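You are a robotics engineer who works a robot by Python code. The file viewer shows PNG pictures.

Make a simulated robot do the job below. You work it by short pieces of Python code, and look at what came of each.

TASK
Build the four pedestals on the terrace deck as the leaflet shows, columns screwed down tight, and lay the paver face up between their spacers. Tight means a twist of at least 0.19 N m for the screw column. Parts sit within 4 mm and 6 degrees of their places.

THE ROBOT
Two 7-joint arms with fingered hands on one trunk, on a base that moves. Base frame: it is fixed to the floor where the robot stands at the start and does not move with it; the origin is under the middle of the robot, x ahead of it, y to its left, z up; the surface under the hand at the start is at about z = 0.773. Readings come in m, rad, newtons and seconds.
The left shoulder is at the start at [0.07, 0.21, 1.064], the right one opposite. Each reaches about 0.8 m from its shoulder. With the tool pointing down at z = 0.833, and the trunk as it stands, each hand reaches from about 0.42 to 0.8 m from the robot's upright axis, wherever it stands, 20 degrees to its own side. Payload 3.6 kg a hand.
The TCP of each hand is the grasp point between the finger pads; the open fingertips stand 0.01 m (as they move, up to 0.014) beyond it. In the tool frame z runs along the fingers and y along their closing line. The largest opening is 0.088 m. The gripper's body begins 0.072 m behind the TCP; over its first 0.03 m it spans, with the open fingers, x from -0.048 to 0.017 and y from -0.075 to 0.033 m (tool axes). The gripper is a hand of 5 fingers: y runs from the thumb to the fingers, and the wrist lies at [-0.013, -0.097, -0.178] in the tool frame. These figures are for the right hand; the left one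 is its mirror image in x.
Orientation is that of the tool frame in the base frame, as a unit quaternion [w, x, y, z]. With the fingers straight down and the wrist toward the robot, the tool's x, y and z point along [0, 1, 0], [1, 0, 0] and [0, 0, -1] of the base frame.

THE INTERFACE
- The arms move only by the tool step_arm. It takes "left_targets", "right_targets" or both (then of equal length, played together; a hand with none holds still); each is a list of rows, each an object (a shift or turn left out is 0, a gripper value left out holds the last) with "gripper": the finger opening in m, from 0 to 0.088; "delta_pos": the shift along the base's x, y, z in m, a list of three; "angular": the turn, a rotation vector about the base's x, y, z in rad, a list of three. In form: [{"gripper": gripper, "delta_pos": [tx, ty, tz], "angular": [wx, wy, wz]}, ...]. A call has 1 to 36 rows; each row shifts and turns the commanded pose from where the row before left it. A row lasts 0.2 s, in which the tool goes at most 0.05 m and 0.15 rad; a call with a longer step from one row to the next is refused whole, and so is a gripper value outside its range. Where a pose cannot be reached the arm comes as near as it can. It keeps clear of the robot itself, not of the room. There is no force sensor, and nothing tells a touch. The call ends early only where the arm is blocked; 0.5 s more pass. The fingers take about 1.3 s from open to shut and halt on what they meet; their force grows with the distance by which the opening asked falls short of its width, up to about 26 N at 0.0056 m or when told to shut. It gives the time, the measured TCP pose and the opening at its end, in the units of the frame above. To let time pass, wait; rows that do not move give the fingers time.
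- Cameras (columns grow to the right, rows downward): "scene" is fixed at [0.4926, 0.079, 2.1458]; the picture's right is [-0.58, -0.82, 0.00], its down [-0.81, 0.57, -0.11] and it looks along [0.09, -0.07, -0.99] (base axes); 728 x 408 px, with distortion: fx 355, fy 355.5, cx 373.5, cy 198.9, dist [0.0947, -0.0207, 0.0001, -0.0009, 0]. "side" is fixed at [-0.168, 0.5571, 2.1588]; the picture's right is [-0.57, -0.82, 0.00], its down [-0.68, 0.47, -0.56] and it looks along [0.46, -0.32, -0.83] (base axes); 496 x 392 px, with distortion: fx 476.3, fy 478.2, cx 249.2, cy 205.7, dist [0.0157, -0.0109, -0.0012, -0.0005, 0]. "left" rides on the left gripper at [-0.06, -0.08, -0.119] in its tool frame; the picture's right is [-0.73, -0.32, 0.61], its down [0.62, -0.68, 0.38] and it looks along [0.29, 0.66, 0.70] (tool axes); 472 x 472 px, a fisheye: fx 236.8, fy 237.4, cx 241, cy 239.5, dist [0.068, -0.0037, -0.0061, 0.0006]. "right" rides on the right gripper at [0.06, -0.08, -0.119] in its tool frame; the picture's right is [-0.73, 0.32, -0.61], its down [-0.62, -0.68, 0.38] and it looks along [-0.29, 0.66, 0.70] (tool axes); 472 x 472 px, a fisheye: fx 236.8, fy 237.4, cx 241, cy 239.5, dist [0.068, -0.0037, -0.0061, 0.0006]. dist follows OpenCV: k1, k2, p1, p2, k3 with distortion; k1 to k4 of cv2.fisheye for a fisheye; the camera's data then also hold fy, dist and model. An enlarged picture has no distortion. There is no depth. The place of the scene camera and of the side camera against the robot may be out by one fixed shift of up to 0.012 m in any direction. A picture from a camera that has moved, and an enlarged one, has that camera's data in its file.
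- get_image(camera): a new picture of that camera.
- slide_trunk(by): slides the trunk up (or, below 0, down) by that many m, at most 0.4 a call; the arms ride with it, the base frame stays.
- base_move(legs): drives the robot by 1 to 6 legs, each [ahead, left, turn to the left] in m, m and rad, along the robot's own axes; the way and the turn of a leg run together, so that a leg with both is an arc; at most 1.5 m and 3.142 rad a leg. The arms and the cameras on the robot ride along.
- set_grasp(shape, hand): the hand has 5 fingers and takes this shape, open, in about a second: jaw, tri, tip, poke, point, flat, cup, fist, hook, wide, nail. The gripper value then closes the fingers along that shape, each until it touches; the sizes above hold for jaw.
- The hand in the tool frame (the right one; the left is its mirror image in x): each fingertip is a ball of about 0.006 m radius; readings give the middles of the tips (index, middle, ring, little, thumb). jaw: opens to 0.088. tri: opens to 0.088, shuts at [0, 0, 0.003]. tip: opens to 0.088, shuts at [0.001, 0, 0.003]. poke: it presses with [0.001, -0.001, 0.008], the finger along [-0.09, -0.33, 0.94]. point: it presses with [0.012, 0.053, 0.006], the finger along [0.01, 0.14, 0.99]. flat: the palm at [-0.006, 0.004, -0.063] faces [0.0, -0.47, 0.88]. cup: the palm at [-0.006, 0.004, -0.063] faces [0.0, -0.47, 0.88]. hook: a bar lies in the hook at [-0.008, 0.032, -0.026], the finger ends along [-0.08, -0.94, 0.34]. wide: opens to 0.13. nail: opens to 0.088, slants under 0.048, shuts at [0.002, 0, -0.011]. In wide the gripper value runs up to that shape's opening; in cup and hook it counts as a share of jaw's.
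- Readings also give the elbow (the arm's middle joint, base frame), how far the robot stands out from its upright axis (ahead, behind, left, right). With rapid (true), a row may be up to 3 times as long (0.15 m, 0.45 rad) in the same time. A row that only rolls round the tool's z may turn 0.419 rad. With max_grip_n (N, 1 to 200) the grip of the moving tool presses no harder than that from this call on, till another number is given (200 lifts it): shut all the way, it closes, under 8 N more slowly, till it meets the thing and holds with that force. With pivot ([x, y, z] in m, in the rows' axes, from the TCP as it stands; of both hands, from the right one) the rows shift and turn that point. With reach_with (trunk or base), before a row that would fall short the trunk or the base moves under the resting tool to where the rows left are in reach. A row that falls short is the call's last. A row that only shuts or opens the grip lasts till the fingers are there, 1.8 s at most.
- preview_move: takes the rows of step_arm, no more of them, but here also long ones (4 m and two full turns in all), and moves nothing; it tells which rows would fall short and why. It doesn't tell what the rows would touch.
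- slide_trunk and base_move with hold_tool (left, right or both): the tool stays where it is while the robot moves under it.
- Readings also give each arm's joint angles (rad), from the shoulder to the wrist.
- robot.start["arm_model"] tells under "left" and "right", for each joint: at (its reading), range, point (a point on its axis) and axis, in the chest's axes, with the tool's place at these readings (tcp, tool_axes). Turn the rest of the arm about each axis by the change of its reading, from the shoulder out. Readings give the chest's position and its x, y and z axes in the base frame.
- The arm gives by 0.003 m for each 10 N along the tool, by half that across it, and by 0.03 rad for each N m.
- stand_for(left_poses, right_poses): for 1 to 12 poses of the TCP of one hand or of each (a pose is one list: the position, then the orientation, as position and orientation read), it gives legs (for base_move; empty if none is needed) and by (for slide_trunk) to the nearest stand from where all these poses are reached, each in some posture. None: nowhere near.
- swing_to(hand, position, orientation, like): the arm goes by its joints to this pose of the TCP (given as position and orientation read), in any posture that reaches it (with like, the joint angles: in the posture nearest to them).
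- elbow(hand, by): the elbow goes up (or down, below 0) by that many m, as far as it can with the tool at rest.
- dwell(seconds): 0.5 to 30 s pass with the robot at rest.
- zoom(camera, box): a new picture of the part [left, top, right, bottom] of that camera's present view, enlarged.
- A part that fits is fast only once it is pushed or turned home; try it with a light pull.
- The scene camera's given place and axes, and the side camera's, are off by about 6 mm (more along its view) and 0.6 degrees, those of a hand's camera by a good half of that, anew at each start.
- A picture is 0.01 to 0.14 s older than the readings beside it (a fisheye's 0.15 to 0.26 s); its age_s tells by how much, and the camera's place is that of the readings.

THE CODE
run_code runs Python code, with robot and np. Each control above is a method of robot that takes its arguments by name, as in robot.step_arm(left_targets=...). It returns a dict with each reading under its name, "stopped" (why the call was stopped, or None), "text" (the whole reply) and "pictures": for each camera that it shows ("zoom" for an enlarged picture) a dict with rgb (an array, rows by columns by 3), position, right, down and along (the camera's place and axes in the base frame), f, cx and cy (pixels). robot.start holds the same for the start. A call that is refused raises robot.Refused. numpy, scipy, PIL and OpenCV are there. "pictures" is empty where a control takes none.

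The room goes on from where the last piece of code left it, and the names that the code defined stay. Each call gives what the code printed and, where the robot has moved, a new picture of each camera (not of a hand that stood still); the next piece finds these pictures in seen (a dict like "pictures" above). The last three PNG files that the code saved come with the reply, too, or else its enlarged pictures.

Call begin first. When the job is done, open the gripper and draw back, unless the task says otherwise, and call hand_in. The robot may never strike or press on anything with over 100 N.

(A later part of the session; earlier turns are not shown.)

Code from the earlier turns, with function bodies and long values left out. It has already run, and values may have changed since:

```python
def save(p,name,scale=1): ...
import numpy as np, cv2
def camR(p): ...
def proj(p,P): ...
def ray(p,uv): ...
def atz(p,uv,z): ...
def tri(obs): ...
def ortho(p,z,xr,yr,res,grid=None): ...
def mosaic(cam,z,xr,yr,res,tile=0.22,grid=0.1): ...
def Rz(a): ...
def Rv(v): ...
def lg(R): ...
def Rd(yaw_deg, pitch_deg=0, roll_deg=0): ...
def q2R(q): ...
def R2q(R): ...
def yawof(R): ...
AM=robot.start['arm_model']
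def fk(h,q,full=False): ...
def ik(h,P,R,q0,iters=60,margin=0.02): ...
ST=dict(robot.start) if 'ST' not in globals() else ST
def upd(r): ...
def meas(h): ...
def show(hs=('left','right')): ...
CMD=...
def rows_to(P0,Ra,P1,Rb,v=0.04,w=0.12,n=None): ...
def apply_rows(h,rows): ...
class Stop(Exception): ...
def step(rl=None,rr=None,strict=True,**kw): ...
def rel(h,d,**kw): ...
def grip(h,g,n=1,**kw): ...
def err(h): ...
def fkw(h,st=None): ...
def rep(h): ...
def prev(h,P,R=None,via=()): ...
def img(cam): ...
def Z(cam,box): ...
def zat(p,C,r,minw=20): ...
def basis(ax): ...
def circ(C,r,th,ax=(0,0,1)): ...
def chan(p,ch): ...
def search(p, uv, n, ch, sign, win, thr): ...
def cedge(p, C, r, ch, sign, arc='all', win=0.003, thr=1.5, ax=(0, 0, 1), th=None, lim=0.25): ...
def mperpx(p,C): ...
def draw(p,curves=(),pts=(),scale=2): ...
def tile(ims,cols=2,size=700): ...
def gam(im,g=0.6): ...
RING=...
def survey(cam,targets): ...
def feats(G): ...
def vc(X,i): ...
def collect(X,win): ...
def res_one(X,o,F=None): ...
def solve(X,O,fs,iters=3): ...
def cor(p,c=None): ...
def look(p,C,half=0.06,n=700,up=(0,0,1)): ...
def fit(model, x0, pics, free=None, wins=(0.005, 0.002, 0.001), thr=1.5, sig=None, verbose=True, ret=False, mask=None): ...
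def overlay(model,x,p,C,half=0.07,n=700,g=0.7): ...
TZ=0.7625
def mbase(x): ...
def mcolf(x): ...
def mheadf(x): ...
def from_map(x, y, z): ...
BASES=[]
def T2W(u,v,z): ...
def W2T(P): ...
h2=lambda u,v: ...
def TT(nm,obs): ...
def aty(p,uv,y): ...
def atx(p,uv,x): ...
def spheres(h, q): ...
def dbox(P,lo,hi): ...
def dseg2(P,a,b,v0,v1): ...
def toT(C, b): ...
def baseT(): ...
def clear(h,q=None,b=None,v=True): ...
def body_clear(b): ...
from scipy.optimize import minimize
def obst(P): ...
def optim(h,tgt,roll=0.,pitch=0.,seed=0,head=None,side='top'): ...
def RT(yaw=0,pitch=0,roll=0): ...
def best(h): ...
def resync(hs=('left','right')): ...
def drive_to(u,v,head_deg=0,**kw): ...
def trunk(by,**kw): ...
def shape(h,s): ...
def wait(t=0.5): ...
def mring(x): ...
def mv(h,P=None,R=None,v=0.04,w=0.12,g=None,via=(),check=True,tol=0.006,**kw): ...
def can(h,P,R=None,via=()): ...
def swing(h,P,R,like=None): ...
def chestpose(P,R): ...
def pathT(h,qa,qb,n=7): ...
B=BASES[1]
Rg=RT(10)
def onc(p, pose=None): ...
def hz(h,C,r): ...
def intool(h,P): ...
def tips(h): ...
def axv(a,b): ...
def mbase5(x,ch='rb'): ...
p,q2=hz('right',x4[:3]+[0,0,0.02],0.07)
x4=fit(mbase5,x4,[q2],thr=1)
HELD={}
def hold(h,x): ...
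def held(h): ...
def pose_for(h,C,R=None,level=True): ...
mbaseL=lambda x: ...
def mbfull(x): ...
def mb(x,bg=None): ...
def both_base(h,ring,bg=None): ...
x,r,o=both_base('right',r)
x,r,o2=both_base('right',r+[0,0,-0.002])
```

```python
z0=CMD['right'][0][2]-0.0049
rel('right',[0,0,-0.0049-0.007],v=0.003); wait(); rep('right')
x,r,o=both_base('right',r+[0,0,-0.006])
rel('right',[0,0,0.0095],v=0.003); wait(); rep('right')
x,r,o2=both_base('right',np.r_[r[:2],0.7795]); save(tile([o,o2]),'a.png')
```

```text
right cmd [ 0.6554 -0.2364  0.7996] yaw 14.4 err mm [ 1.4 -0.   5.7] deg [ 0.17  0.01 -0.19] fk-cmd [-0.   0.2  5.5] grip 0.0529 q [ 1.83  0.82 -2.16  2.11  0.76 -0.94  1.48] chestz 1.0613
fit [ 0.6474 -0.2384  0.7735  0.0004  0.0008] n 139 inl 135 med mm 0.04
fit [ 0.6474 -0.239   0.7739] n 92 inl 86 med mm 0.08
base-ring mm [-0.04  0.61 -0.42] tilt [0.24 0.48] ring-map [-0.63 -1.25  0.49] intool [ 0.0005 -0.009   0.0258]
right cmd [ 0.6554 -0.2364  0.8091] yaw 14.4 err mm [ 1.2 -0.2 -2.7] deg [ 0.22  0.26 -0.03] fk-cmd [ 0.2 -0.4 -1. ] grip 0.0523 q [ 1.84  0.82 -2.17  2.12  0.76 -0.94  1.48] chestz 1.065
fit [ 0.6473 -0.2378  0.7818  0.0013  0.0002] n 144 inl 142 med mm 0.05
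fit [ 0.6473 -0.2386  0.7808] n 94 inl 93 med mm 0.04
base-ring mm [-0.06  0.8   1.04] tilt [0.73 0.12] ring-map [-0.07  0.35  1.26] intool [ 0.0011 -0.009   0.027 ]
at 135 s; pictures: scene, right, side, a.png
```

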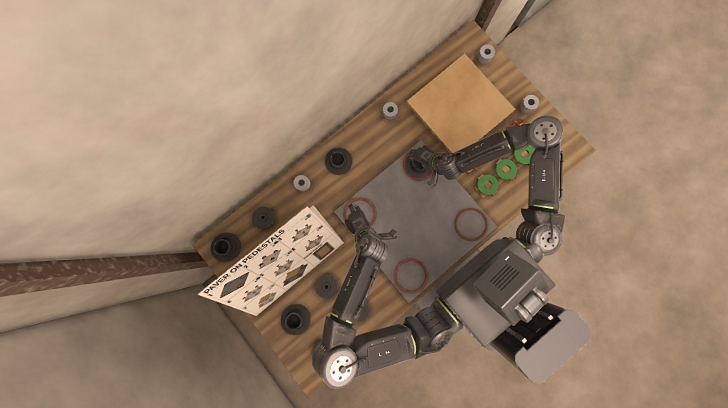

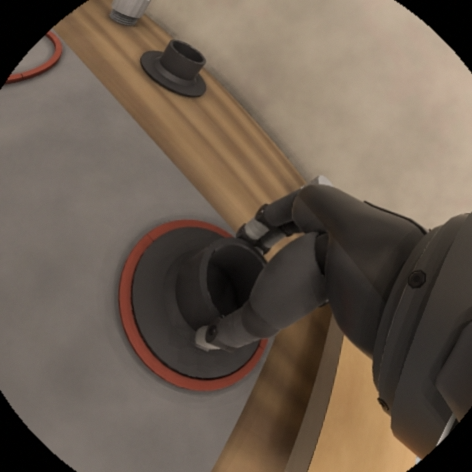

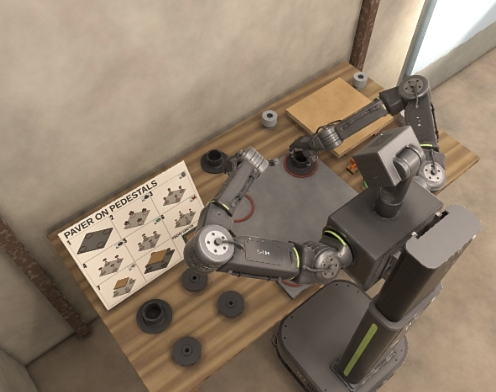

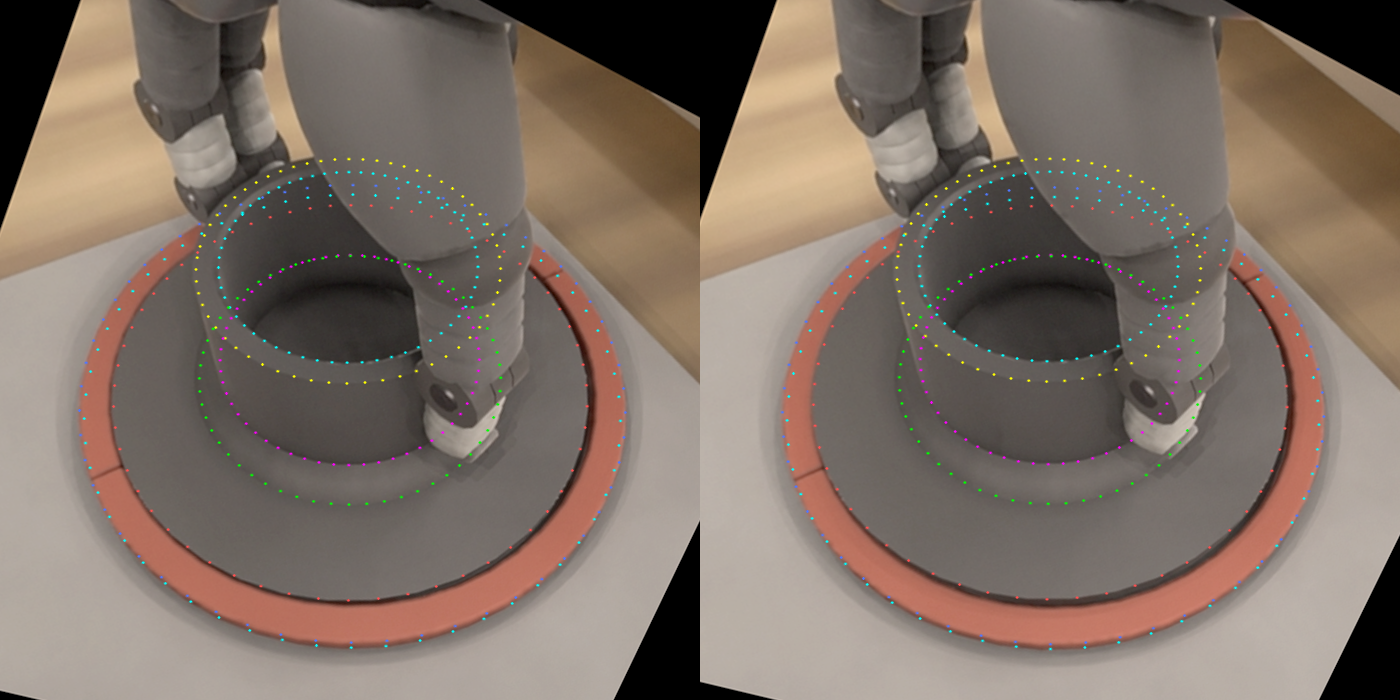

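```python
rel('right',[0,0,0.006],v=0.004)
for F in (10,6,3):
    grip('right',0.0,4,max_grip_n=F); print(F,ST['right_grip_width'],np.array(ST['right_fingertips'])[[0,1,4]].tolist())
    x=held('right'); p,q=hz('right',x[:3]+[0,0,0.01],0.08)
    x=fit(mb,x,[q],thr=0.4,wins=(0.004,0.002,0.0007)); hold('right',x); print(HELD['right'])
save(overlay(mb,x,q,x[:3]+[0,0,0.01],0.08),'a.png')
```

```text
10 0.0547 [[0.0068, 0.0238, 0.0045], [-0.0082, 0.0243, 0.0038], [0.0, -0.0427, 0.0033]]
fit [ 0.6477 -0.2379  0.7875  0.0014  0.    ] n 146 inl 142 med mm 0.04
(array([ 0.0009, -0.0086,  0.0273]), array([-0.0185,  0.0424, -0.9989]))
6 0.0541 [[0.008, 0.0235, 0.0039], [-0.0069, 0.0245, 0.0041], [0.0, -0.0427, 0.0033]]
fit [ 0.6477 -0.2376  0.7871  0.0015  0.0002] n 143 inl 143 med mm 0.05
(array([ 0.0011, -0.0086,  0.0277]), array([-0.0171,  0.0443, -0.9989]))
3 0.0573 [[0.0074, 0.0249, 0.0029], [-0.0069, 0.0245, 0.0041], [0.0003, -0.0443, 0.0025]]
fit [ 0.6481 -0.2372  0.7871 -0.0002 -0.0008] n 133 inl 131 med mm 0.05
(array([ 0.0014, -0.008 ,  0.0277]), array([-0.0223,  0.025 , -0.9994]))
at 139 s; pictures: scene, right, side, a.png
```

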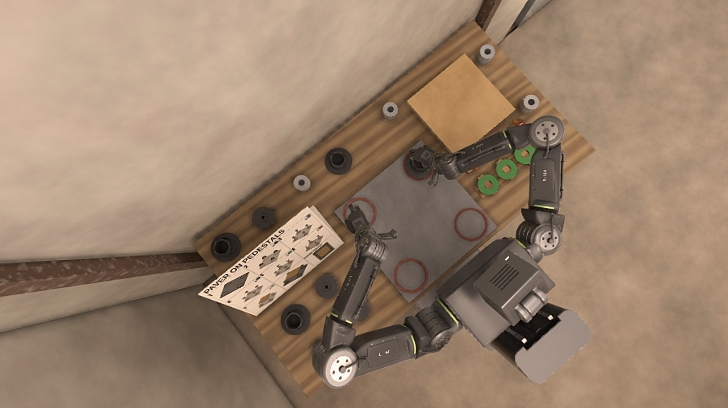

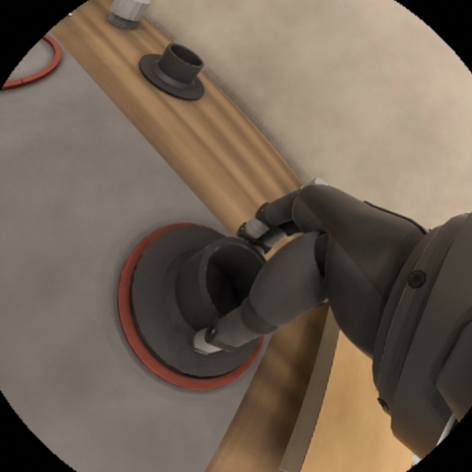

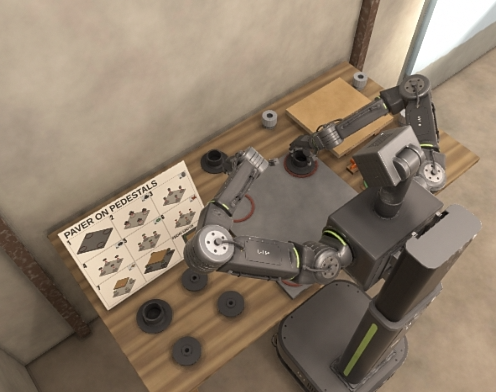

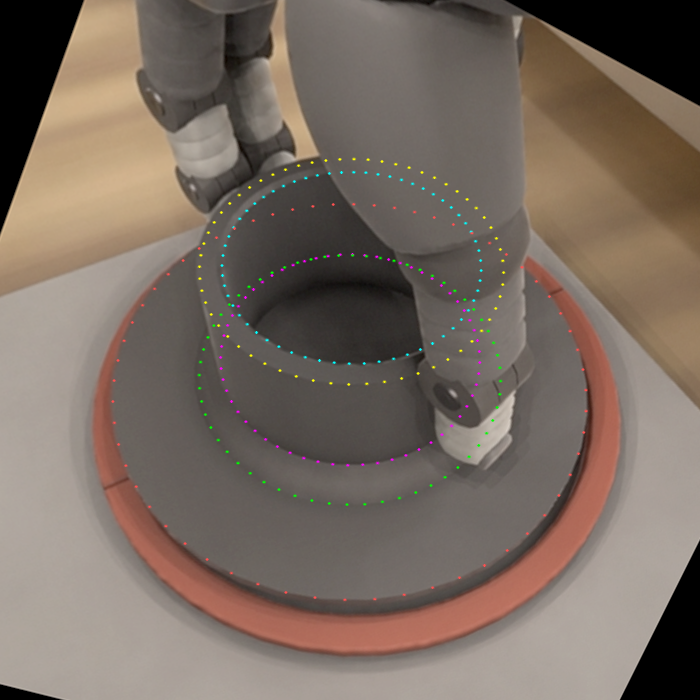

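```python
x,r,o=both_base('right',np.r_[r[:2],0.780])
mv('right',*pose_for('right',r+[0,0,-0.0012]),v=0.003); wait()
x,r,o=both_base('right',r)
grip('right',0.088,2); print(ST['right_fingertips'])
x,r,o2=both_base('right',r); save(tile([o,o2]),'a.png')
```

```text
fit [ 0.6481 -0.2373  0.7871 -0.0002 -0.0008] n 123 inl 123 med mm 0.03
fit [ 0.6479 -0.2387  0.7806] n 85 inl 84 med mm 0.06
base-ring mm [0.27 1.48 6.48] tilt [-0.12 -0.43] ring-map [ 0.55 -0.13  0.65] intool [ 0.0014 -0.008   0.0277]
fit [ 0.648  -0.2386  0.7796  0.0004  0.0001] n 140 inl 140 med mm 0.04
fit [ 0.6481 -0.2388  0.7799] n 87 inl 80 med mm 0.08
base-ring mm [-0.06  0.19 -0.29] tilt [0.24 0.06] ring-map [ 0.2  -0.01 -0.8 ] intool [ 0.0015 -0.0078  0.0276]
[[0.0084, 0.0487, 0.003], [-0.0077, 0.0499, 0.0039], [-0.0207, -0.0063, -0.0472], [-0.0311, -0.0067, -0.0529], [0.0002, -0.0502, 0.0007]]
fit [ 0.648  -0.2383  0.7798  0.0004 -0.    ] n 151 inl 150 med mm 0.04
fit [ 0.6474 -0.2388  0.7802] n 98 inl 96 med mm 0.05
base-ring mm [ 0.6   0.44 -0.32] tilt [ 0.23 -0.02] ring-map [-0.69 -0.03  0.3 ] intool [ 0.0017 -0.0078  0.0273]
at 146 s; pictures: scene, right, side, a.png
```

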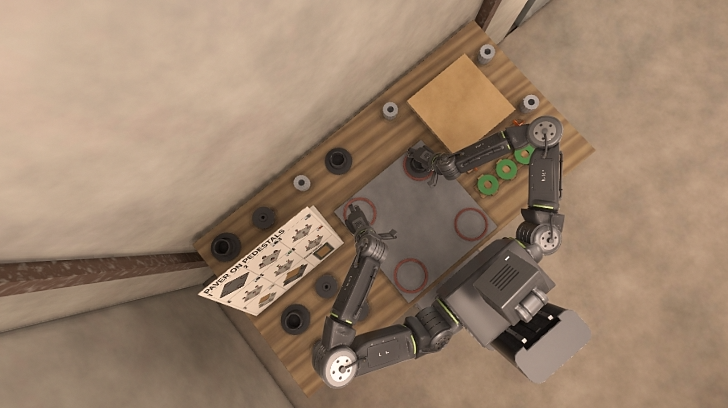

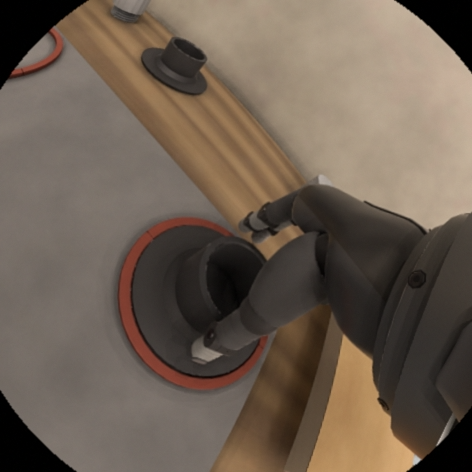

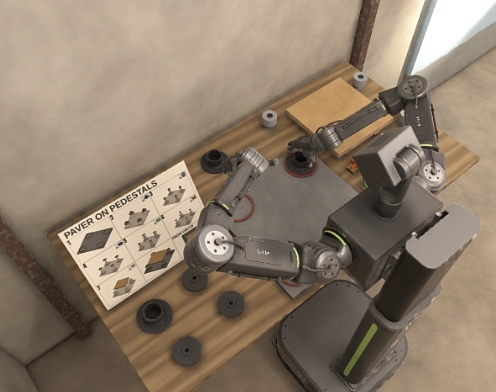

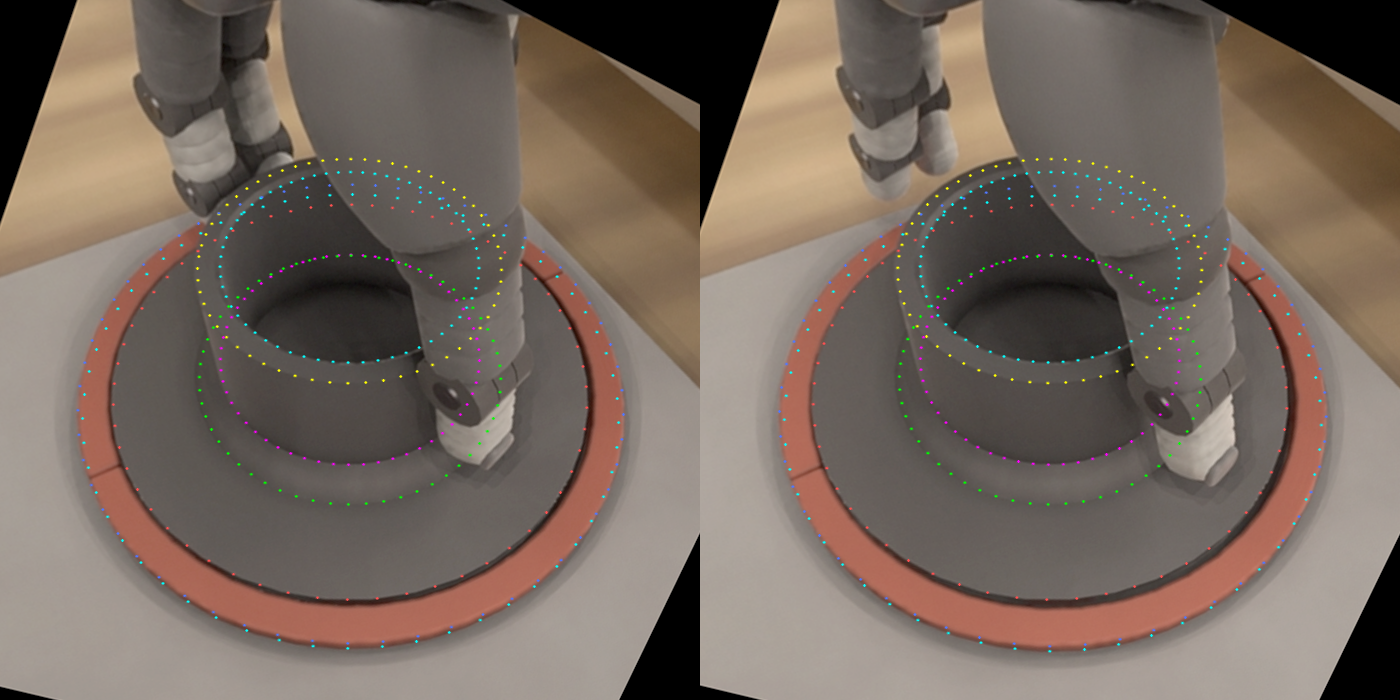

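```python
def retreat(h,dz=0.07):
    c=HELD[h][0]; R=CMD[h][1]; d=R@np.array([c[0],c[1],0]); d[2]=0
    mv(h,CMD[h][0]+d+[0,0,dz],via=[(CMD[h][0]+d,None)],v=0.02)
def pick_base(h,B,Rg,F=6,zg=0.026):
    mv(h,[B[0],B[1],0.835],Rg,via=[([B[0],B[1],0.87],Rg)],v=0.03); wait(); rep(h)
    p,q=hz(h,B+[0,0,0.02],0.07); x=fit(mbase,B,[q],thr=1); print('seen-map',(x-B)*1000)
    assert np.linalg.norm(x-B)<0.007
    mv(h,x+[0,0,zg],v=0.015); wait()
    grip(h,0.0,4,max_grip_n=F); print(ST[h+'_grip_width'],np.array(ST[h+'_fingertips'])[[0,1,4]].tolist())
    rel(h,[0,0,0.05],v=0.015); wait(); rep(h)
    ft=np.array(ST[h+'_fingertips']); yo=((ft[0,1]+ft[1,1])/2+ft[4,1])/2+0.001
    x=np.r_[x+[0,0,0.05]+CMD[h][1][:,1]*yo,0,0]
    p,q=hz(h,x[:3]+[0,0,0.02],0.07); x=fit(mbase5,x,[q],thr=1); x=fit(lambda x:mb(x,'rb'),x,[q],thr=0.4,wins=(0.0015,0.0007)); hold(h,x); print(HELD[h])
    return overlay(mb,x,q,x[:3]+[0,0,0.02])
retreat('right')
mv('left',T2W(-0.03,0.33,1.03),RT(-20,15)); rep('left'); print(clear('left'))
B=BASES[0]; Rg=RT(25)
print(can('right',[B[0],B[1],TZ+0.026],Rg,via=[([B[0],B[1],0.87],Rg)]))
o=pick_base('right',B,Rg); save(o,'a.png'); print(clear('right'))
```

```text
left hand would fall short: row 1 (row 1: joint 4 at its end (1 is at the shoulder); short by 0.087 m and 0.14 rad; another posture of the arm reaches the last pose; with reach_with the robot looks for a place from which the rows are in reach)
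Traceback (most recent call last):
  File "code42", line 17, in <module>
    mv('left',T2W(-0.03,0.33,1.03),RT(-20,15)); rep('left'); print(clear('left'))
    ~~^^^^^^^^^^^^^^^^^^^^^^^^^^^^^^^^^^^^^^^^
Stop: unreachable
at 148 s; pictures: scene, right, side
```

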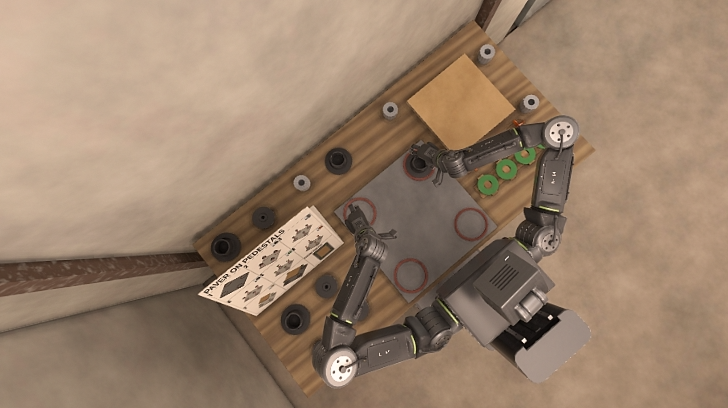

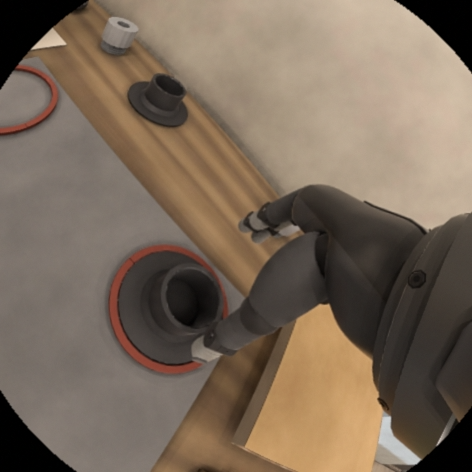

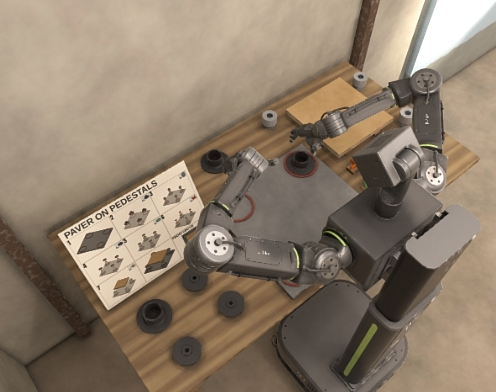

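```python
for P_,R_ in [(T2W(0.02,0.42,1.0),RT(0)),(T2W(0.02,0.5,1.0),RT(0)),(T2W(0.04,0.36,1.0),RT(-10))]:
    if can('left',P_,R_,via=[(T2W(0.05,0.25,1.01),RT(-5))]):
        mv('left',P_,R_,via=[(T2W(0.05,0.25,1.01),RT(-5))]); break
rep('left'); print(clear('left'))
B=BASES[0]; Rg=RT(25)
assert W2T(CMD['left'][0])[1]>0.3
print(can('right',[B[0],B[1],TZ+0.026],Rg,via=[([B[0],B[1],0.87],Rg)]))
o=pick_base('right',B,Rg); save(o,'a.png'); print(clear('right'))
```

```text
left hand would fall short: row 2 (row 2: joint 1, 6 at its end (1 is at the shoulder); short by 0.132 m and 0.052 rad; another posture of the arm reaches the last pose; with reach_with the robot looks for a place from which the rows are in reach)
left hand would fall short: row 2 (row 2: joint 1, 6 at its end (1 is at the shoulder); short by 0.208 m and 0.07 rad; another posture of the arm reaches the last pose; with reach_with the robot looks for a place from which the rows are in reach)
off: (array([ 12.3217, -60.3433,   3.4   ]), array([-0.1541,  0.1699,  2.7448])) clock: 149.3
left_position: [0.5088, 0.2036, 1.0034]
left_orientation: [0.0, 0.724, 0.689, -0.002]
left_grip_width: 0.0863
left_shape: tri
left_fingertips: [[-0.0079, 0.0487, 0.0017], [0.0068, 0.0512, 0.0029], [0.0209, -0.0062, -0.0457], [0.0306, -0.0071, -0.0518], [0.0009, -0.0494, 0.0012]]
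left_joint angles: [2.639, 1.567, -2.147, 2.377, 1.517, -1.414, 0.71]
left_elbow: [0.2029, 0.3952, 1.0766]
left hand out of reach, approached as far as the arm can: row 5 (row 5: joint 1, 6 at its end (1 is at the shoulder); short by 0.023 m and 0.017 rad)
right_position: [0.6475, -0.2369, 0.8761]
right_orientation: [0.018, 0.613, 0.79, 0.003]
right_grip_width: 0.0822
right_shape: tri
right_fingertips: [[0.0084, 0.0487, 0.003], [-0.0077, 0.0499, 0.0039], [-0.0207, -0.0063, -0.0472], [-0.0311, -0.0067, -0.0529], [0.0002, -0.0502, 0.0007]]
right_joint angles: [2.012, 0.857, -2.122, 2.187, 0.986, -1.012, 1.36]
right_elbow: [0.4526, -0.5293, 1.1437]
left joints allow a turn about the tool's z of: [1.396, 0.0]
trunk travel left (down, up): [-0.6, 0.34]
robot x, y, heading: [0.1445, -0.1258, 0.075]
stands out: [0.558, 0.267, 0.583, 0.498]
chest position: [0.1462, -0.1266, 1.0641]
chest axes: [[0.9973, 0.0729, -0.001], [-0.0729, 0.9973, -0.0004], [0.001, 0.0004, 1.0]]
Traceback (most recent call last):
  File "code43", line 4, in <module>
    mv('left',P_,R_,via=[(T2W(0.05,0.25,1.01),RT(-5))]); break
    ~~^^^^^^^^^^^^^^^^^^^^^^^^^^^^^^^^^^^^^^^^^^^^^^^^^
Stop: off
at 149 s; pictures: scene, left, side
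```

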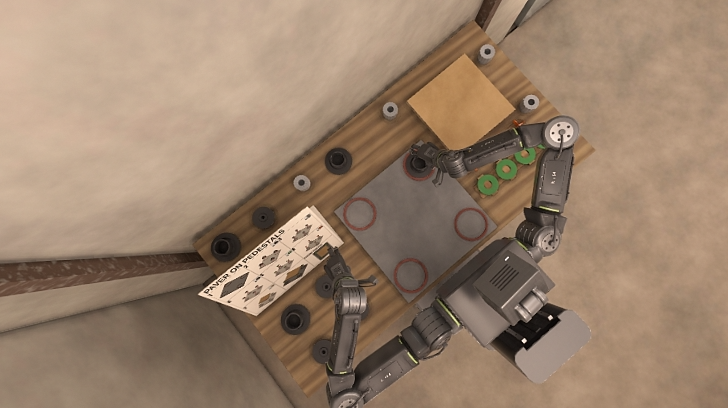

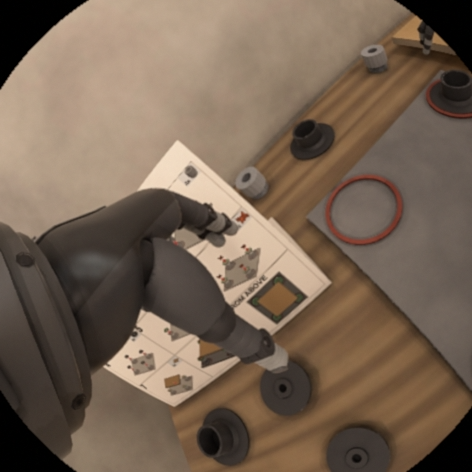

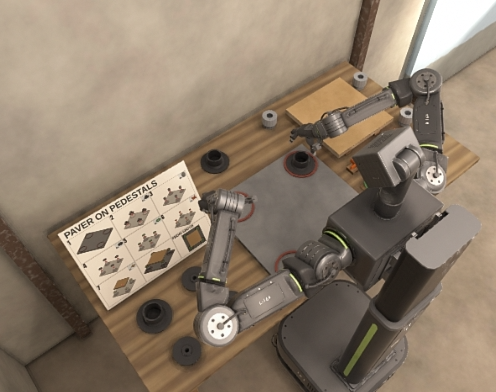

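```python
resync(['left']); print(W2T(CMD['left'][0]),clear('left'))
B=BASES[0]; Rg=RT(25)
print(can('right',[B[0],B[1],TZ+0.026],Rg,via=[([B[0],B[1],0.87],Rg)]))
o=pick_base('right',B,Rg); save(o,'a.png'); print(clear('right'))
```

```text
[0.0473 0.2986 1.0042] {'leaf': (0.117, 'tips'), 'wall': (0.369, 'fing'), 'lwall': (0.495, 'elbow'), 'post': (0.522, 'fing')}
right hand would fall short: row 1, 2 (row 1: the arm is stretched; short by 0.009 m and 0.0 rad; no clear posture reaches the last pose from here; it does with the base 0.1 m ahead and 0.0 to the left; with reach_with the robot looks for a place from which the rows are in reach)
False
right hand would fall short: row 1, 2 (row 1: the arm is stretched; short by 0.009 m and 0.0 rad; no clear posture reaches the last pose from here; it does with the base 0.1 m ahead and 0.0 to the left; it does with the tool turned by [0.262, -0.454, 0.0] rad about the base axes; with reach_with the robot looks for a place from which the rows are in reach)
Traceback (most recent call last):
  File "code44", line 5, in <module>
    o=pick_base('right',B,Rg); save(o,'a.png'); print(clear('right'))
  File "code42", line 6, in pick_base
    mv(h,[B[0],B[1],0.835],Rg,via=[([B[0],B[1],0.87],Rg)],v=0.03); wait(); rep(h)
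    ~~^^^^^^^^^^^^^^^^^^^^^^^^^^^^^^^^^^^^^^^^^^^^^^^^^^^^^^^^^^^
Stop: unreachable
at 149 s; pictures: scene, side
```

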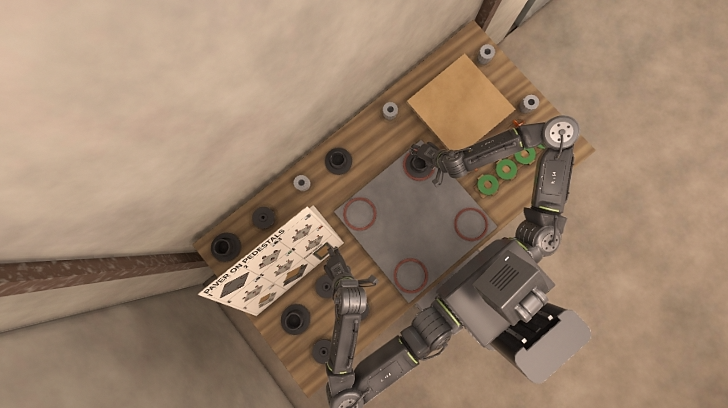

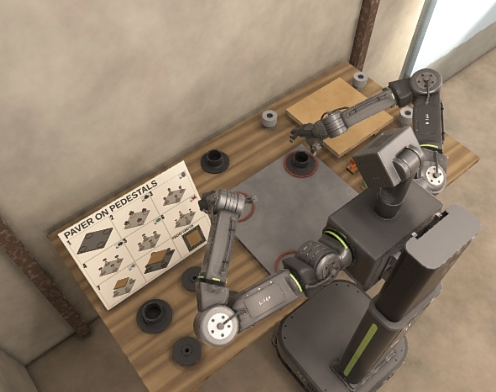

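```python
drive_to(-0.335,0.17,0); print(clear('left'))
Rg=RT(20)
o=pick_base('right',B,Rg); save(o,'a.png'); print(clear('right'))
```

```text
base now [-0.3341  0.1709] head 0.03 z 1.0648
{'leaf': (0.114, 'tips'), 'wall': (0.365, 'fing'), 'lwall': (0.321, 'elbow'), 'post': (0.391, 'fing')}
right cmd [0.8477 0.0136 0.835 ] yaw 24.4 err mm [ 0.9  1.  -2.8] deg [ 0.03 -0.16  0.08] fk-cmd [-0.3  1.9 -1.6] grip 0.0822 q [ 1.66  0.3  -1.97  0.97  1.61 -0.7   0.41] chestz 1.0593
fit [0.8491 0.0123 0.7633] n 137 inl 132 med mm 0.08
seen-map [ 1.3933 -1.3477  0.5898]
0.0583 [[0.0072, 0.0407, 0.0045], [-0.0068, 0.0352, 0.0022], [0.0006, -0.0311, 0.0022]]
right cmd [0.8491 0.0123 0.8393] yaw 24.4 err mm [ 0.8  0.6 -0.8] deg [ 0.03 -0.16  0.08] fk-cmd [-0.9  1.7 -1. ] grip 0.0591 q [ 1.64  0.3  -1.94  0.96  1.59 -0.72  0.4 ] chestz 1.0666
fit [ 0.8529  0.0127  0.8127 -0.0008  0.0032] n 117 inl 115 med mm 0.06
fit [ 0.8524  0.0127  0.8126 -0.0003  0.0029] n 199 inl 198 med mm 0.04
(array([-0.001 ,  0.0032,  0.0267]), array([ 0.0271,  0.0093, -0.9996]))
{'leaf': (0.143, 'cam'), 'wall': (0.039, 'fing'), 'lwall': (0.937, 'cam'), 'post': (0.639, 'fing')}
at 160 s; pictures: scene, right, left, side, a.png
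```

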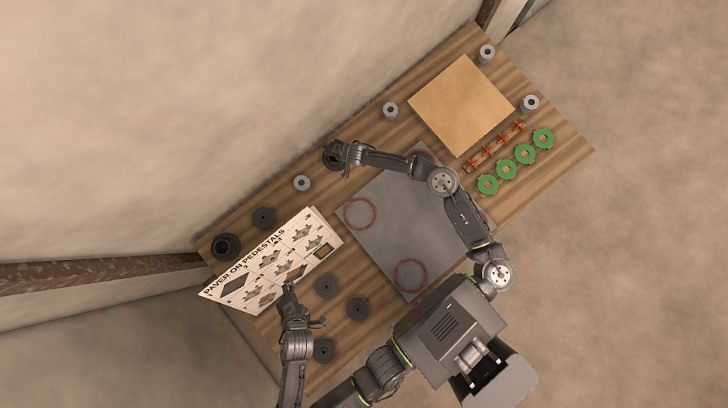

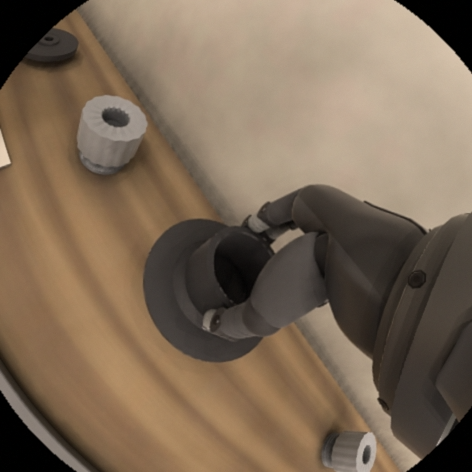

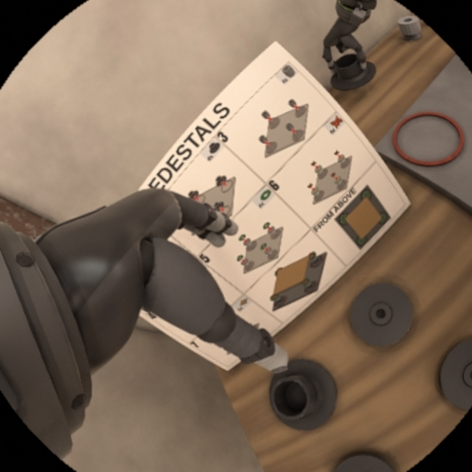

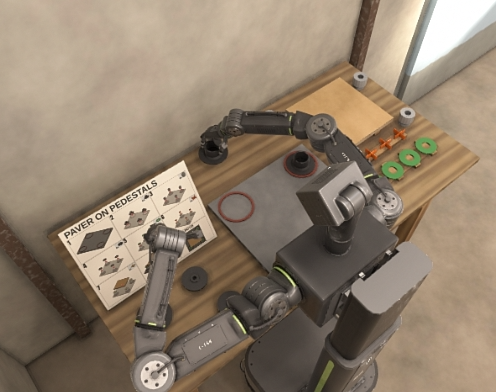

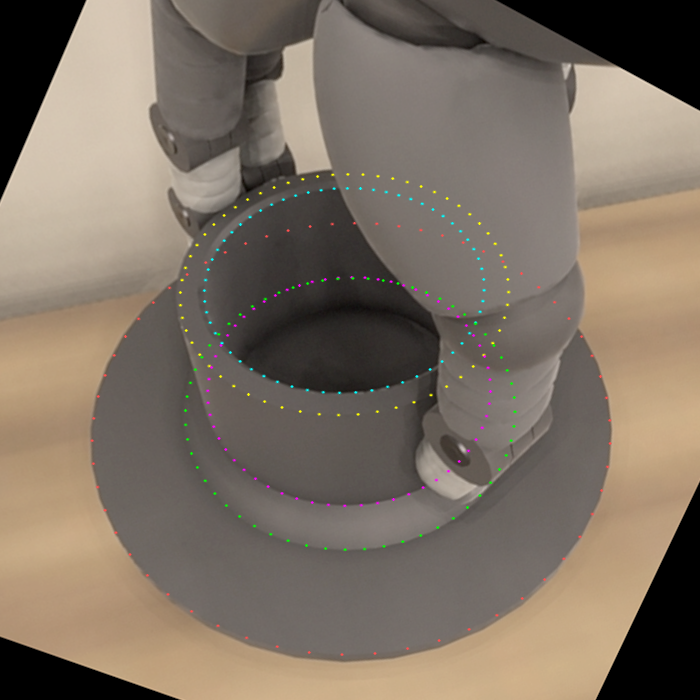

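```python
def place_base(h,ring,R=None,via=()):
    mv(h,*pose_for(h,ring+[0,0,0.016],R),via=list(via)+[pose_for(h,ring+[0,0,0.045],R)],v=0.03); wait(); rep(h)
    x,r,o1=both_base(h,ring)
    mv(h,*pose_for(h,r+[0,0,0.0065]),v=0.005); wait()
    x,r,o2=both_base(h,r)
    if np.linalg.norm(x[:2]-r[:2])>0.0015:
        mv(h,*pose_for(h,r+[0,0,0.0065]),v=0.005); wait(); x,r,o2=both_base(h,r)
    assert np.linalg.norm(x[:2]-r[:2])<0.002
    mv(h,*pose_for(h,r+[0,0,-0.0015],level=False),via=[pose_for(h,r+[0,0,0.005],level=False)],v=0.003); wait()
    x,r,o3=both_base(h,r)
    save(tile([o1,o2,o3],3,470),'a.png')
    assert x[2]-r[2]<0.0008 and np.abs(x[3:]).max()*10<0.025,'not seated'
    grip(h,0.088,2); x,r,o4=both_base(h,r); retreat(h)
    save(tile([o1,o2,o3,o4],2,500),'a.png')
place_base('right',RING['FL'],RT(15)); print(clear('right'))
```

```text
right cmd [0.6211 0.0646 0.8228] yaw 19.4 err mm [ 1.1 -1.3  1.3] deg [-0.18  0.07 -0.04] fk-cmd [-1.2 -0.   1.1] grip 0.0591 q [ 1.84  0.46 -2.08  2.05  0.88 -1.01  1.63] chestz 1.0626
fit [ 0.6247  0.0648  0.7959 -0.0007  0.0033] n 138 inl 135 med mm 0.06
fit [0.6247 0.0663 0.7784] n 68 inl 68 med mm 0.04
base-ring mm [-0.04 -1.55 17.43] tilt [-0.42  1.92] ring-map [ 0.26  0.79 -1.68] intool [-0.0018  0.0032  0.0269]
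fit [0.6247 0.0664 0.7849 0.     0.0003] n 138 inl 137 med mm 0.05
fit [0.6251 0.0659 0.78  ] n 82 inl 82 med mm 0.05
base-ring mm [-0.41  0.52  4.87] tilt [0.   0.17] ring-map [ 0.41 -0.47  1.56] intool [-0.0017  0.0032  0.027 ]
fit [ 0.625   0.0659  0.7794  0.0004 -0.0001] n 154 inl 153 med mm 0.04
fit [0.6255 0.0657 0.7799] n 86 inl 79 med mm 0.11
base-ring mm [-0.5   0.19 -0.45] tilt [ 0.26 -0.07] ring-map [ 0.31 -0.18 -0.14] intool [-0.0016  0.003   0.0261]
fit [ 0.6245  0.0657  0.7801  0.0003 -0.0004] n 147 inl 147 med mm 0.06
fit [0.6252 0.0658 0.7809] n 91 inl 87 med mm 0.06
base-ring mm [-0.72 -0.06 -0.73] tilt [ 0.18 -0.24] ring-map [-0.28  0.13  1.  ] intool [-0.0015  0.0025  0.0254]
{'leaf': (0.087, 'fing'), 'wall': (0.26, 'fing'), 'lwall': (0.867, 'cam'), 'post': (0.616, 'fing')}
at 170 s; pictures: scene, right, side, a.png
```

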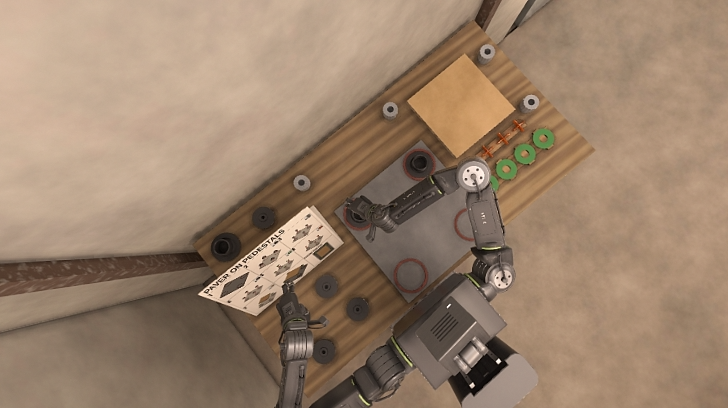

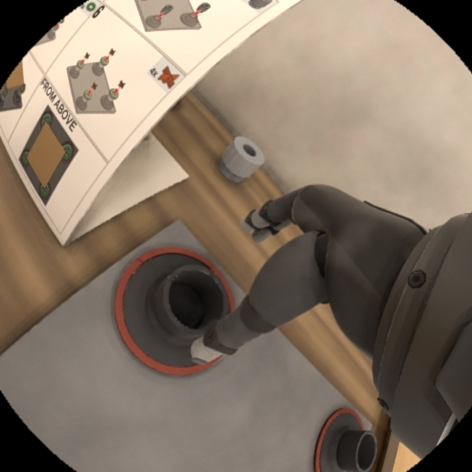

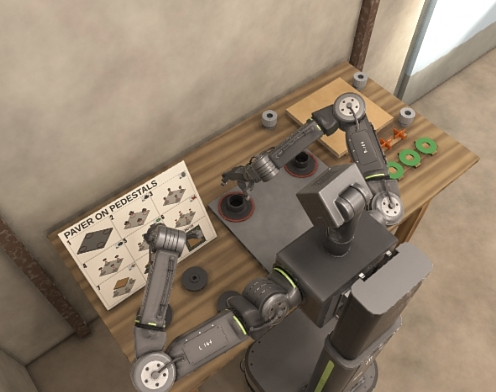

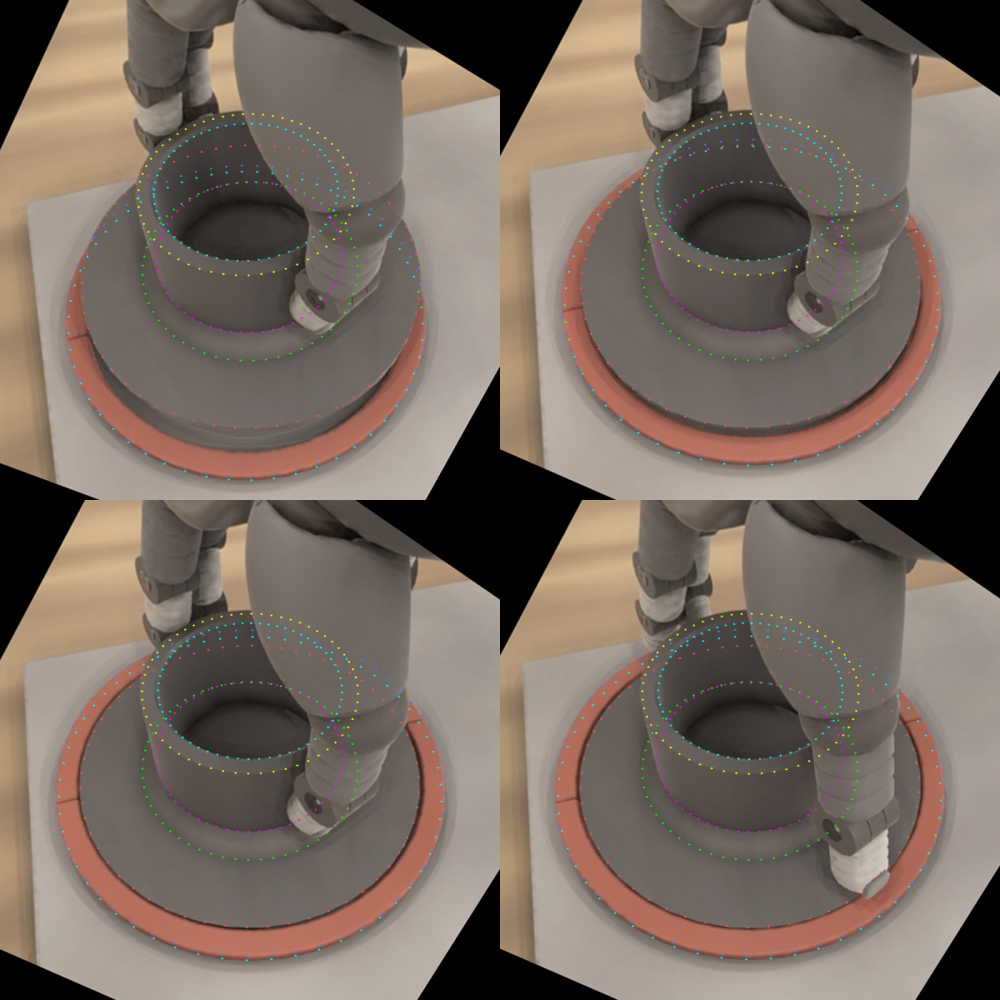

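```python
p=img('left'); nrm=np.array([0.151,0,0.258]); nrm/=np.linalg.norm(nrm)
def leafpt(s,t): return T2W(0.105+0.151*t,0.69-0.42*s,0.769+0.258*t)
ims=[]
for s,t in [(0.83,0.75),(0.83,0.45),(0.83,0.17),(0.5,0.17),(0.5,0.45),(0.5,0.75)]:
    C=leafpt(s,t); q=zat(p,C,0.075); ims.append(look(q,C,0.07,600))
save(tile(ims,3,600),'a.png')
```

```text
at 170 s; pictures: a.png
```

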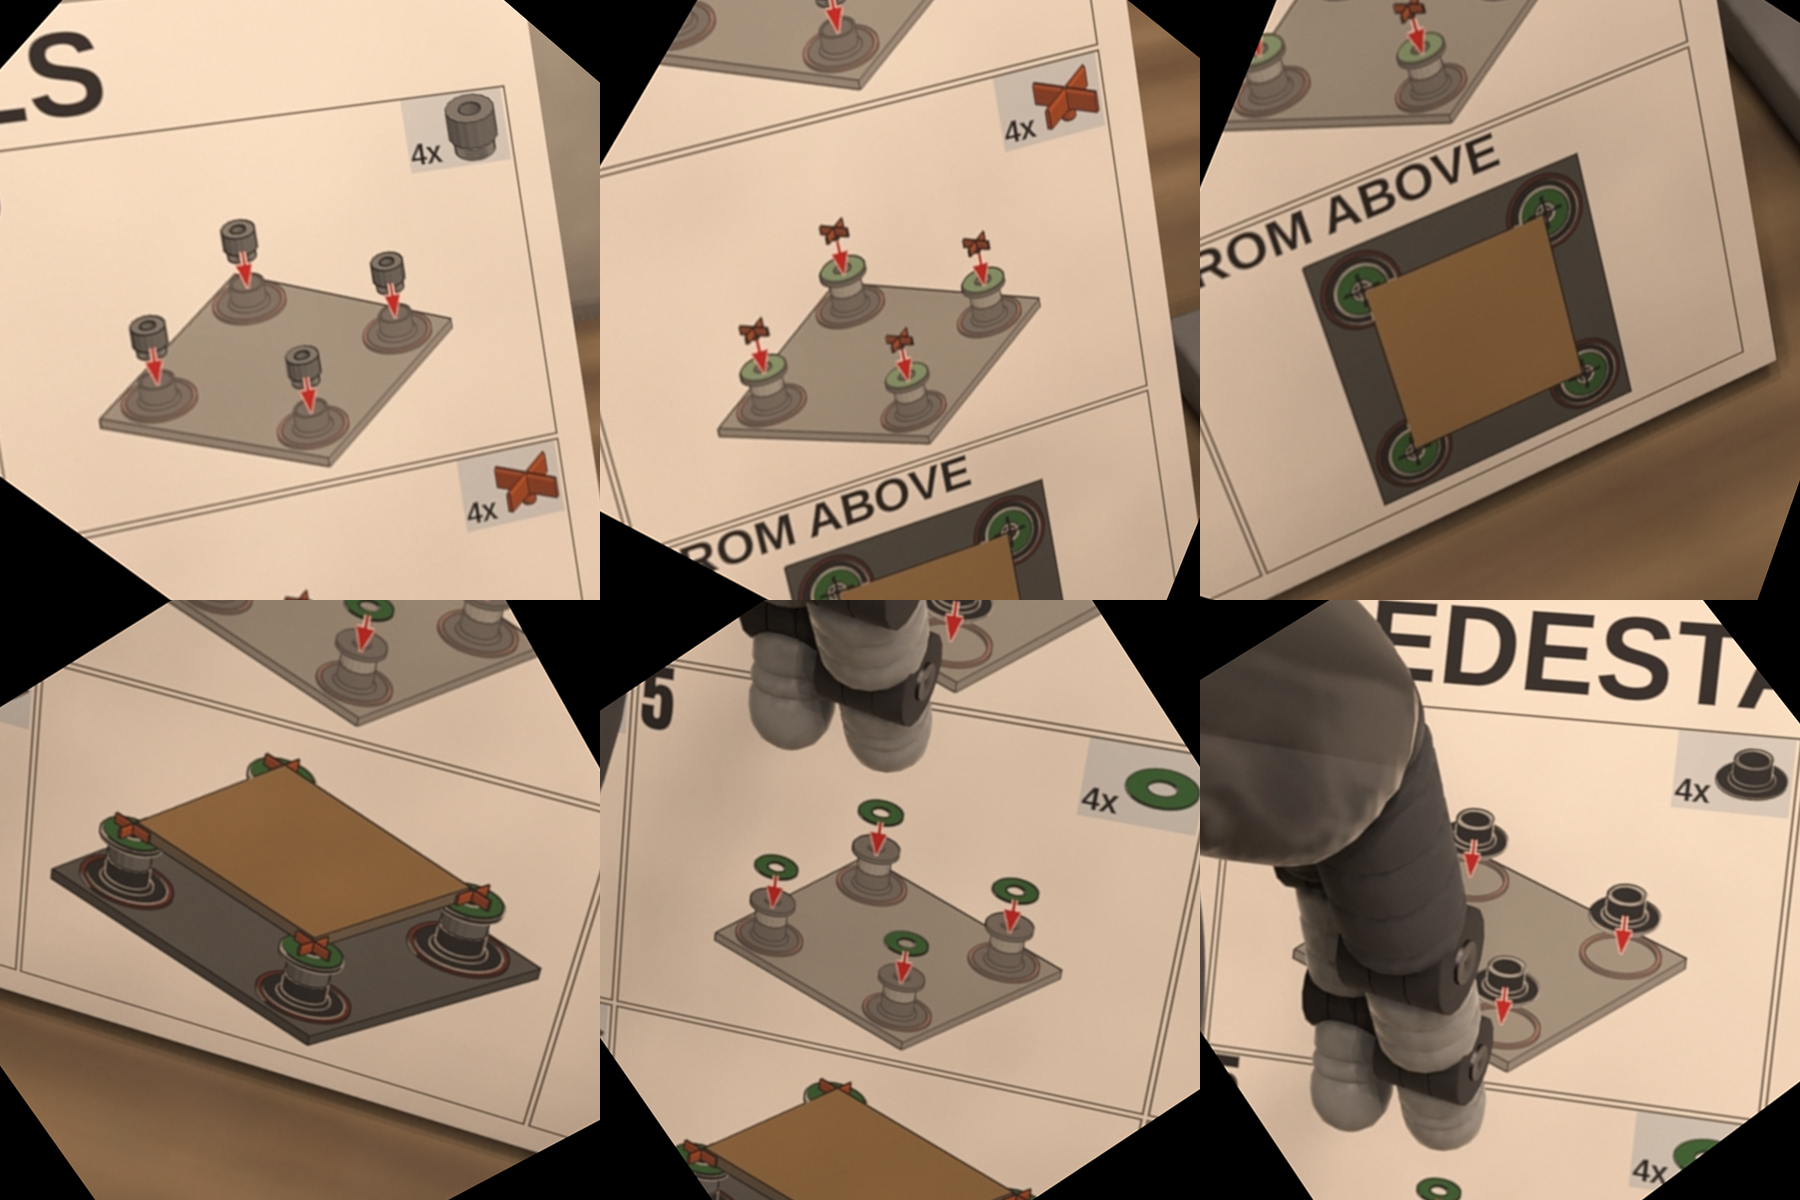

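```python
def dwedge(P):
    poly=np.array([[0.105,0.762],[0.105,0.769],[0.256,1.028],[0.260,1.026],[0.260,0.86],[0.298,0.769],[0.298,0.762]]); Q=P[:,[0,2]]; d=np.full(len(P),9.)
    for a,b in zip(poly[:-1],poly[1:]):
        t=np.clip((Q-a)@(b-a)/((b-a)@(b-a)),0,1); d=np.minimum(d,np.linalg.norm(Q-(a+t[:,None]*(b-a)),axis=1))
    ins=(Q[:,0]<0.26)&(Q[:,1]<0.769+(Q[:,0]-0.105)*0.259/0.151); d=np.where(ins,-d,d)
    dv=np.maximum(0.27-P[:,1],P[:,1]-0.69)
    return np.where((d<0)&(dv<0),np.maximum(d,dv),np.hypot(np.maximum(d,0),np.maximum(dv,0)))
def obst(P):
    return {'leaf':dwedge(P),'wall':0.485-P[:,0],'lwall':1.07-P[:,1],'post':dbox(P,[0.42,0.76,0],[0.5,0.88,3])}
def optim2(h,tgt,x0,roll,pitch,off=0.,zmin=1.0,cb=(0.03,0.035)):
    rg=np.array(AM[h]['range'])
    def eq(x):
        P,R=fk(h,x[:7]); b=x[7:11]
        return np.r_[toT(P[None],b)[0]+off*np.array([np.cos(x[11]),np.sin(x[11]),0])-tgt,0.2*lg(Rz(b[2])@R@Rd(*np.degrees(x[11:14])).T)]
    def ine(x):
        C,r,nm=spheres(h,x[:7]); P=toT(C,x[7:11]); o=obst(P); c=body_clear(x[7:11]); k=np.array([n not in('tips','fing','thumb') for n in nm])
        return np.r_[o['leaf']-r-x[14],(o['wall']-r)[k]-x[14],(o['wall']-r)[~k]-0.02,(o['lwall']-r).min()-x[14],(o['post']-r).min()-x[14],c[0]-cb[0],c[1]-cb[1],(P[:,2]-r)[k]-0.79]
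    bd=[(a+0.12,b_-0.12) for a,b_ in rg]+[(-0.6,0),(-0.3,0.6),(-0.8,0.8),(zmin,1.38),(-2.8,2.8),(-pitch,pitch),(-roll,roll),(-0.2,0.2)]
    bd[3]=(0.3,bd[3][1])
    s=minimize(lambda x:-x[14],x0,method='SLSQP',bounds=bd,constraints=[{'type':'eq','fun':eq},{'type':'ineq','fun':ine}],options={'maxiter':80,'ftol':1e-5})
    x=s.x; print('cl %.3f'%x[14],'q',x[:7].round(2),'b',x[7:11].round(3),'ypr',np.degrees(x[11:14]).round(0),'e %.4f %.4f'%(np.abs(eq(x)).max(),ine(x).min()),clear(h,x[:7],x[7:11]))
    return x
xs=np.r_[1.24,1.23,-1.26,1.16,-1.06,1.09,2.65,-0.25,0.32,-0.232,1.0,np.radians([-33,0,-20]),0.02]
xs2=np.r_[1.24,1.23,-1.26,1.16,2.08,-1.09,-0.49,-0.25,0.32,-0.232,1.0,np.radians([-33,0,-20]),0.02]
tg=np.array([0.384,0.627,0.790]); S4=[]
for roll,pitch,off in [(0.35,0.0,0),(0.6,0,0),(0.8,0,0),(0.6,0.17,0),(0.35,0.26,0),(0,0.26,0.027),(0.35,0.26,0.027)]:
    print(roll,pitch,off); S4.append(optim2('left',tg,xs2,roll,pitch,off))
```

```text
0.35 0.0 0
cl 0.016 q [ 1.25  1.24 -1.27  1.16  2.08 -1.09 -0.48] b [-0.25   0.321 -0.236  1.   ] ypr [-33.  -0. -20.] e 0.0000 -0.0000 {'leaf': (0.016, 'fore'), 'wall': (0.02, 'fing'), 'lwall': (0.248, 'fore'), 'post': (0.023, 'wrist')}
0.6 0 0
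cl 0.031 q [ 1.19  1.2  -1.25  1.08  2.24 -1.04 -0.34] b [-0.256  0.321 -0.213  1.   ] ypr [-21.   0. -34.] e 0.0000 -0.0000 {'leaf': (0.031, 'cam'), 'wall': (0.023, 'fing'), 'lwall': (0.24, 'fore'), 'post': (0.031, 'wrist2')}
0.8 0 0
cl 0.032 q [ 1.18  1.19 -1.24  1.06  2.28 -1.03 -0.32] b [-0.258  0.321 -0.207  1.   ] ypr [-18.   0. -38.] e 0.0000 -0.0000 {'leaf': (0.032, 'cam'), 'wall': (0.024, 'fing'), 'lwall': (0.238, 'fore'), 'post': (0.032, 'wrist2')}
0.6 0.17 0
cl 0.032 q [ 1.2   1.26 -1.27  1.14  2.25 -1.01 -0.3 ] b [-0.249  0.32  -0.224  1.   ] ypr [-19.  -1. -34.] e 0.0000 -0.0000 {'leaf': (0.032, 'thumb'), 'wall': (0.023, 'fing'), 'lwall': (0.237, 'fore'), 'post': (0.032, 'wrist')}
0.35 0.26 0
cl 0.021 q [ 1.23  1.22 -1.24  1.13  2.14 -1.11 -0.59] b [-0.249  0.32  -0.225  1.   ] ypr [-37.   3. -20.] e 0.0000 -0.0000 {'leaf': (0.021, 'cam'), 'wall': (0.02, 'fing'), 'lwall': (0.247, 'fore'), 'post': (0.021, 'wrist')}
0 0.26 0.027
cl 0.029 q [ 1.23  1.23 -1.27  0.95  2.39 -1.28 -1.45] b [-0.248  0.301 -0.221  1.   ] ypr [-69.  15.   0.] e 0.0000 -0.0000 {'leaf': (0.029, 'cam'), 'wall': (0.048, 'fing'), 'lwall': (0.227, 'wrist'), 'post': (0.029, 'wrist')}
0.35 0.26 0.027
cl 0.020 q [ 1.22  1.25 -1.3   1.12  2.05 -1.18 -0.52] b [-0.252  0.322 -0.255  1.031] ypr [-36.  -7. -20.] e 0.0000 -0.0000 {'leaf': (0.02, 'cam'), 'wall': (0.04, 'fing'), 'lwall': (0.249, 'fore'), 'post': (0.02, 'wrist')}
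at 170 s; pictures: none, as the robot has not moved
```

```python
qa=Z('side',[0,220,130,380]); save(qa,'a.png',2)
qb=Z('scene',[60,220,230,320]); save(qb,'b.png',2)
```

```text
at 170 s; pictures: a.png, b.png
```

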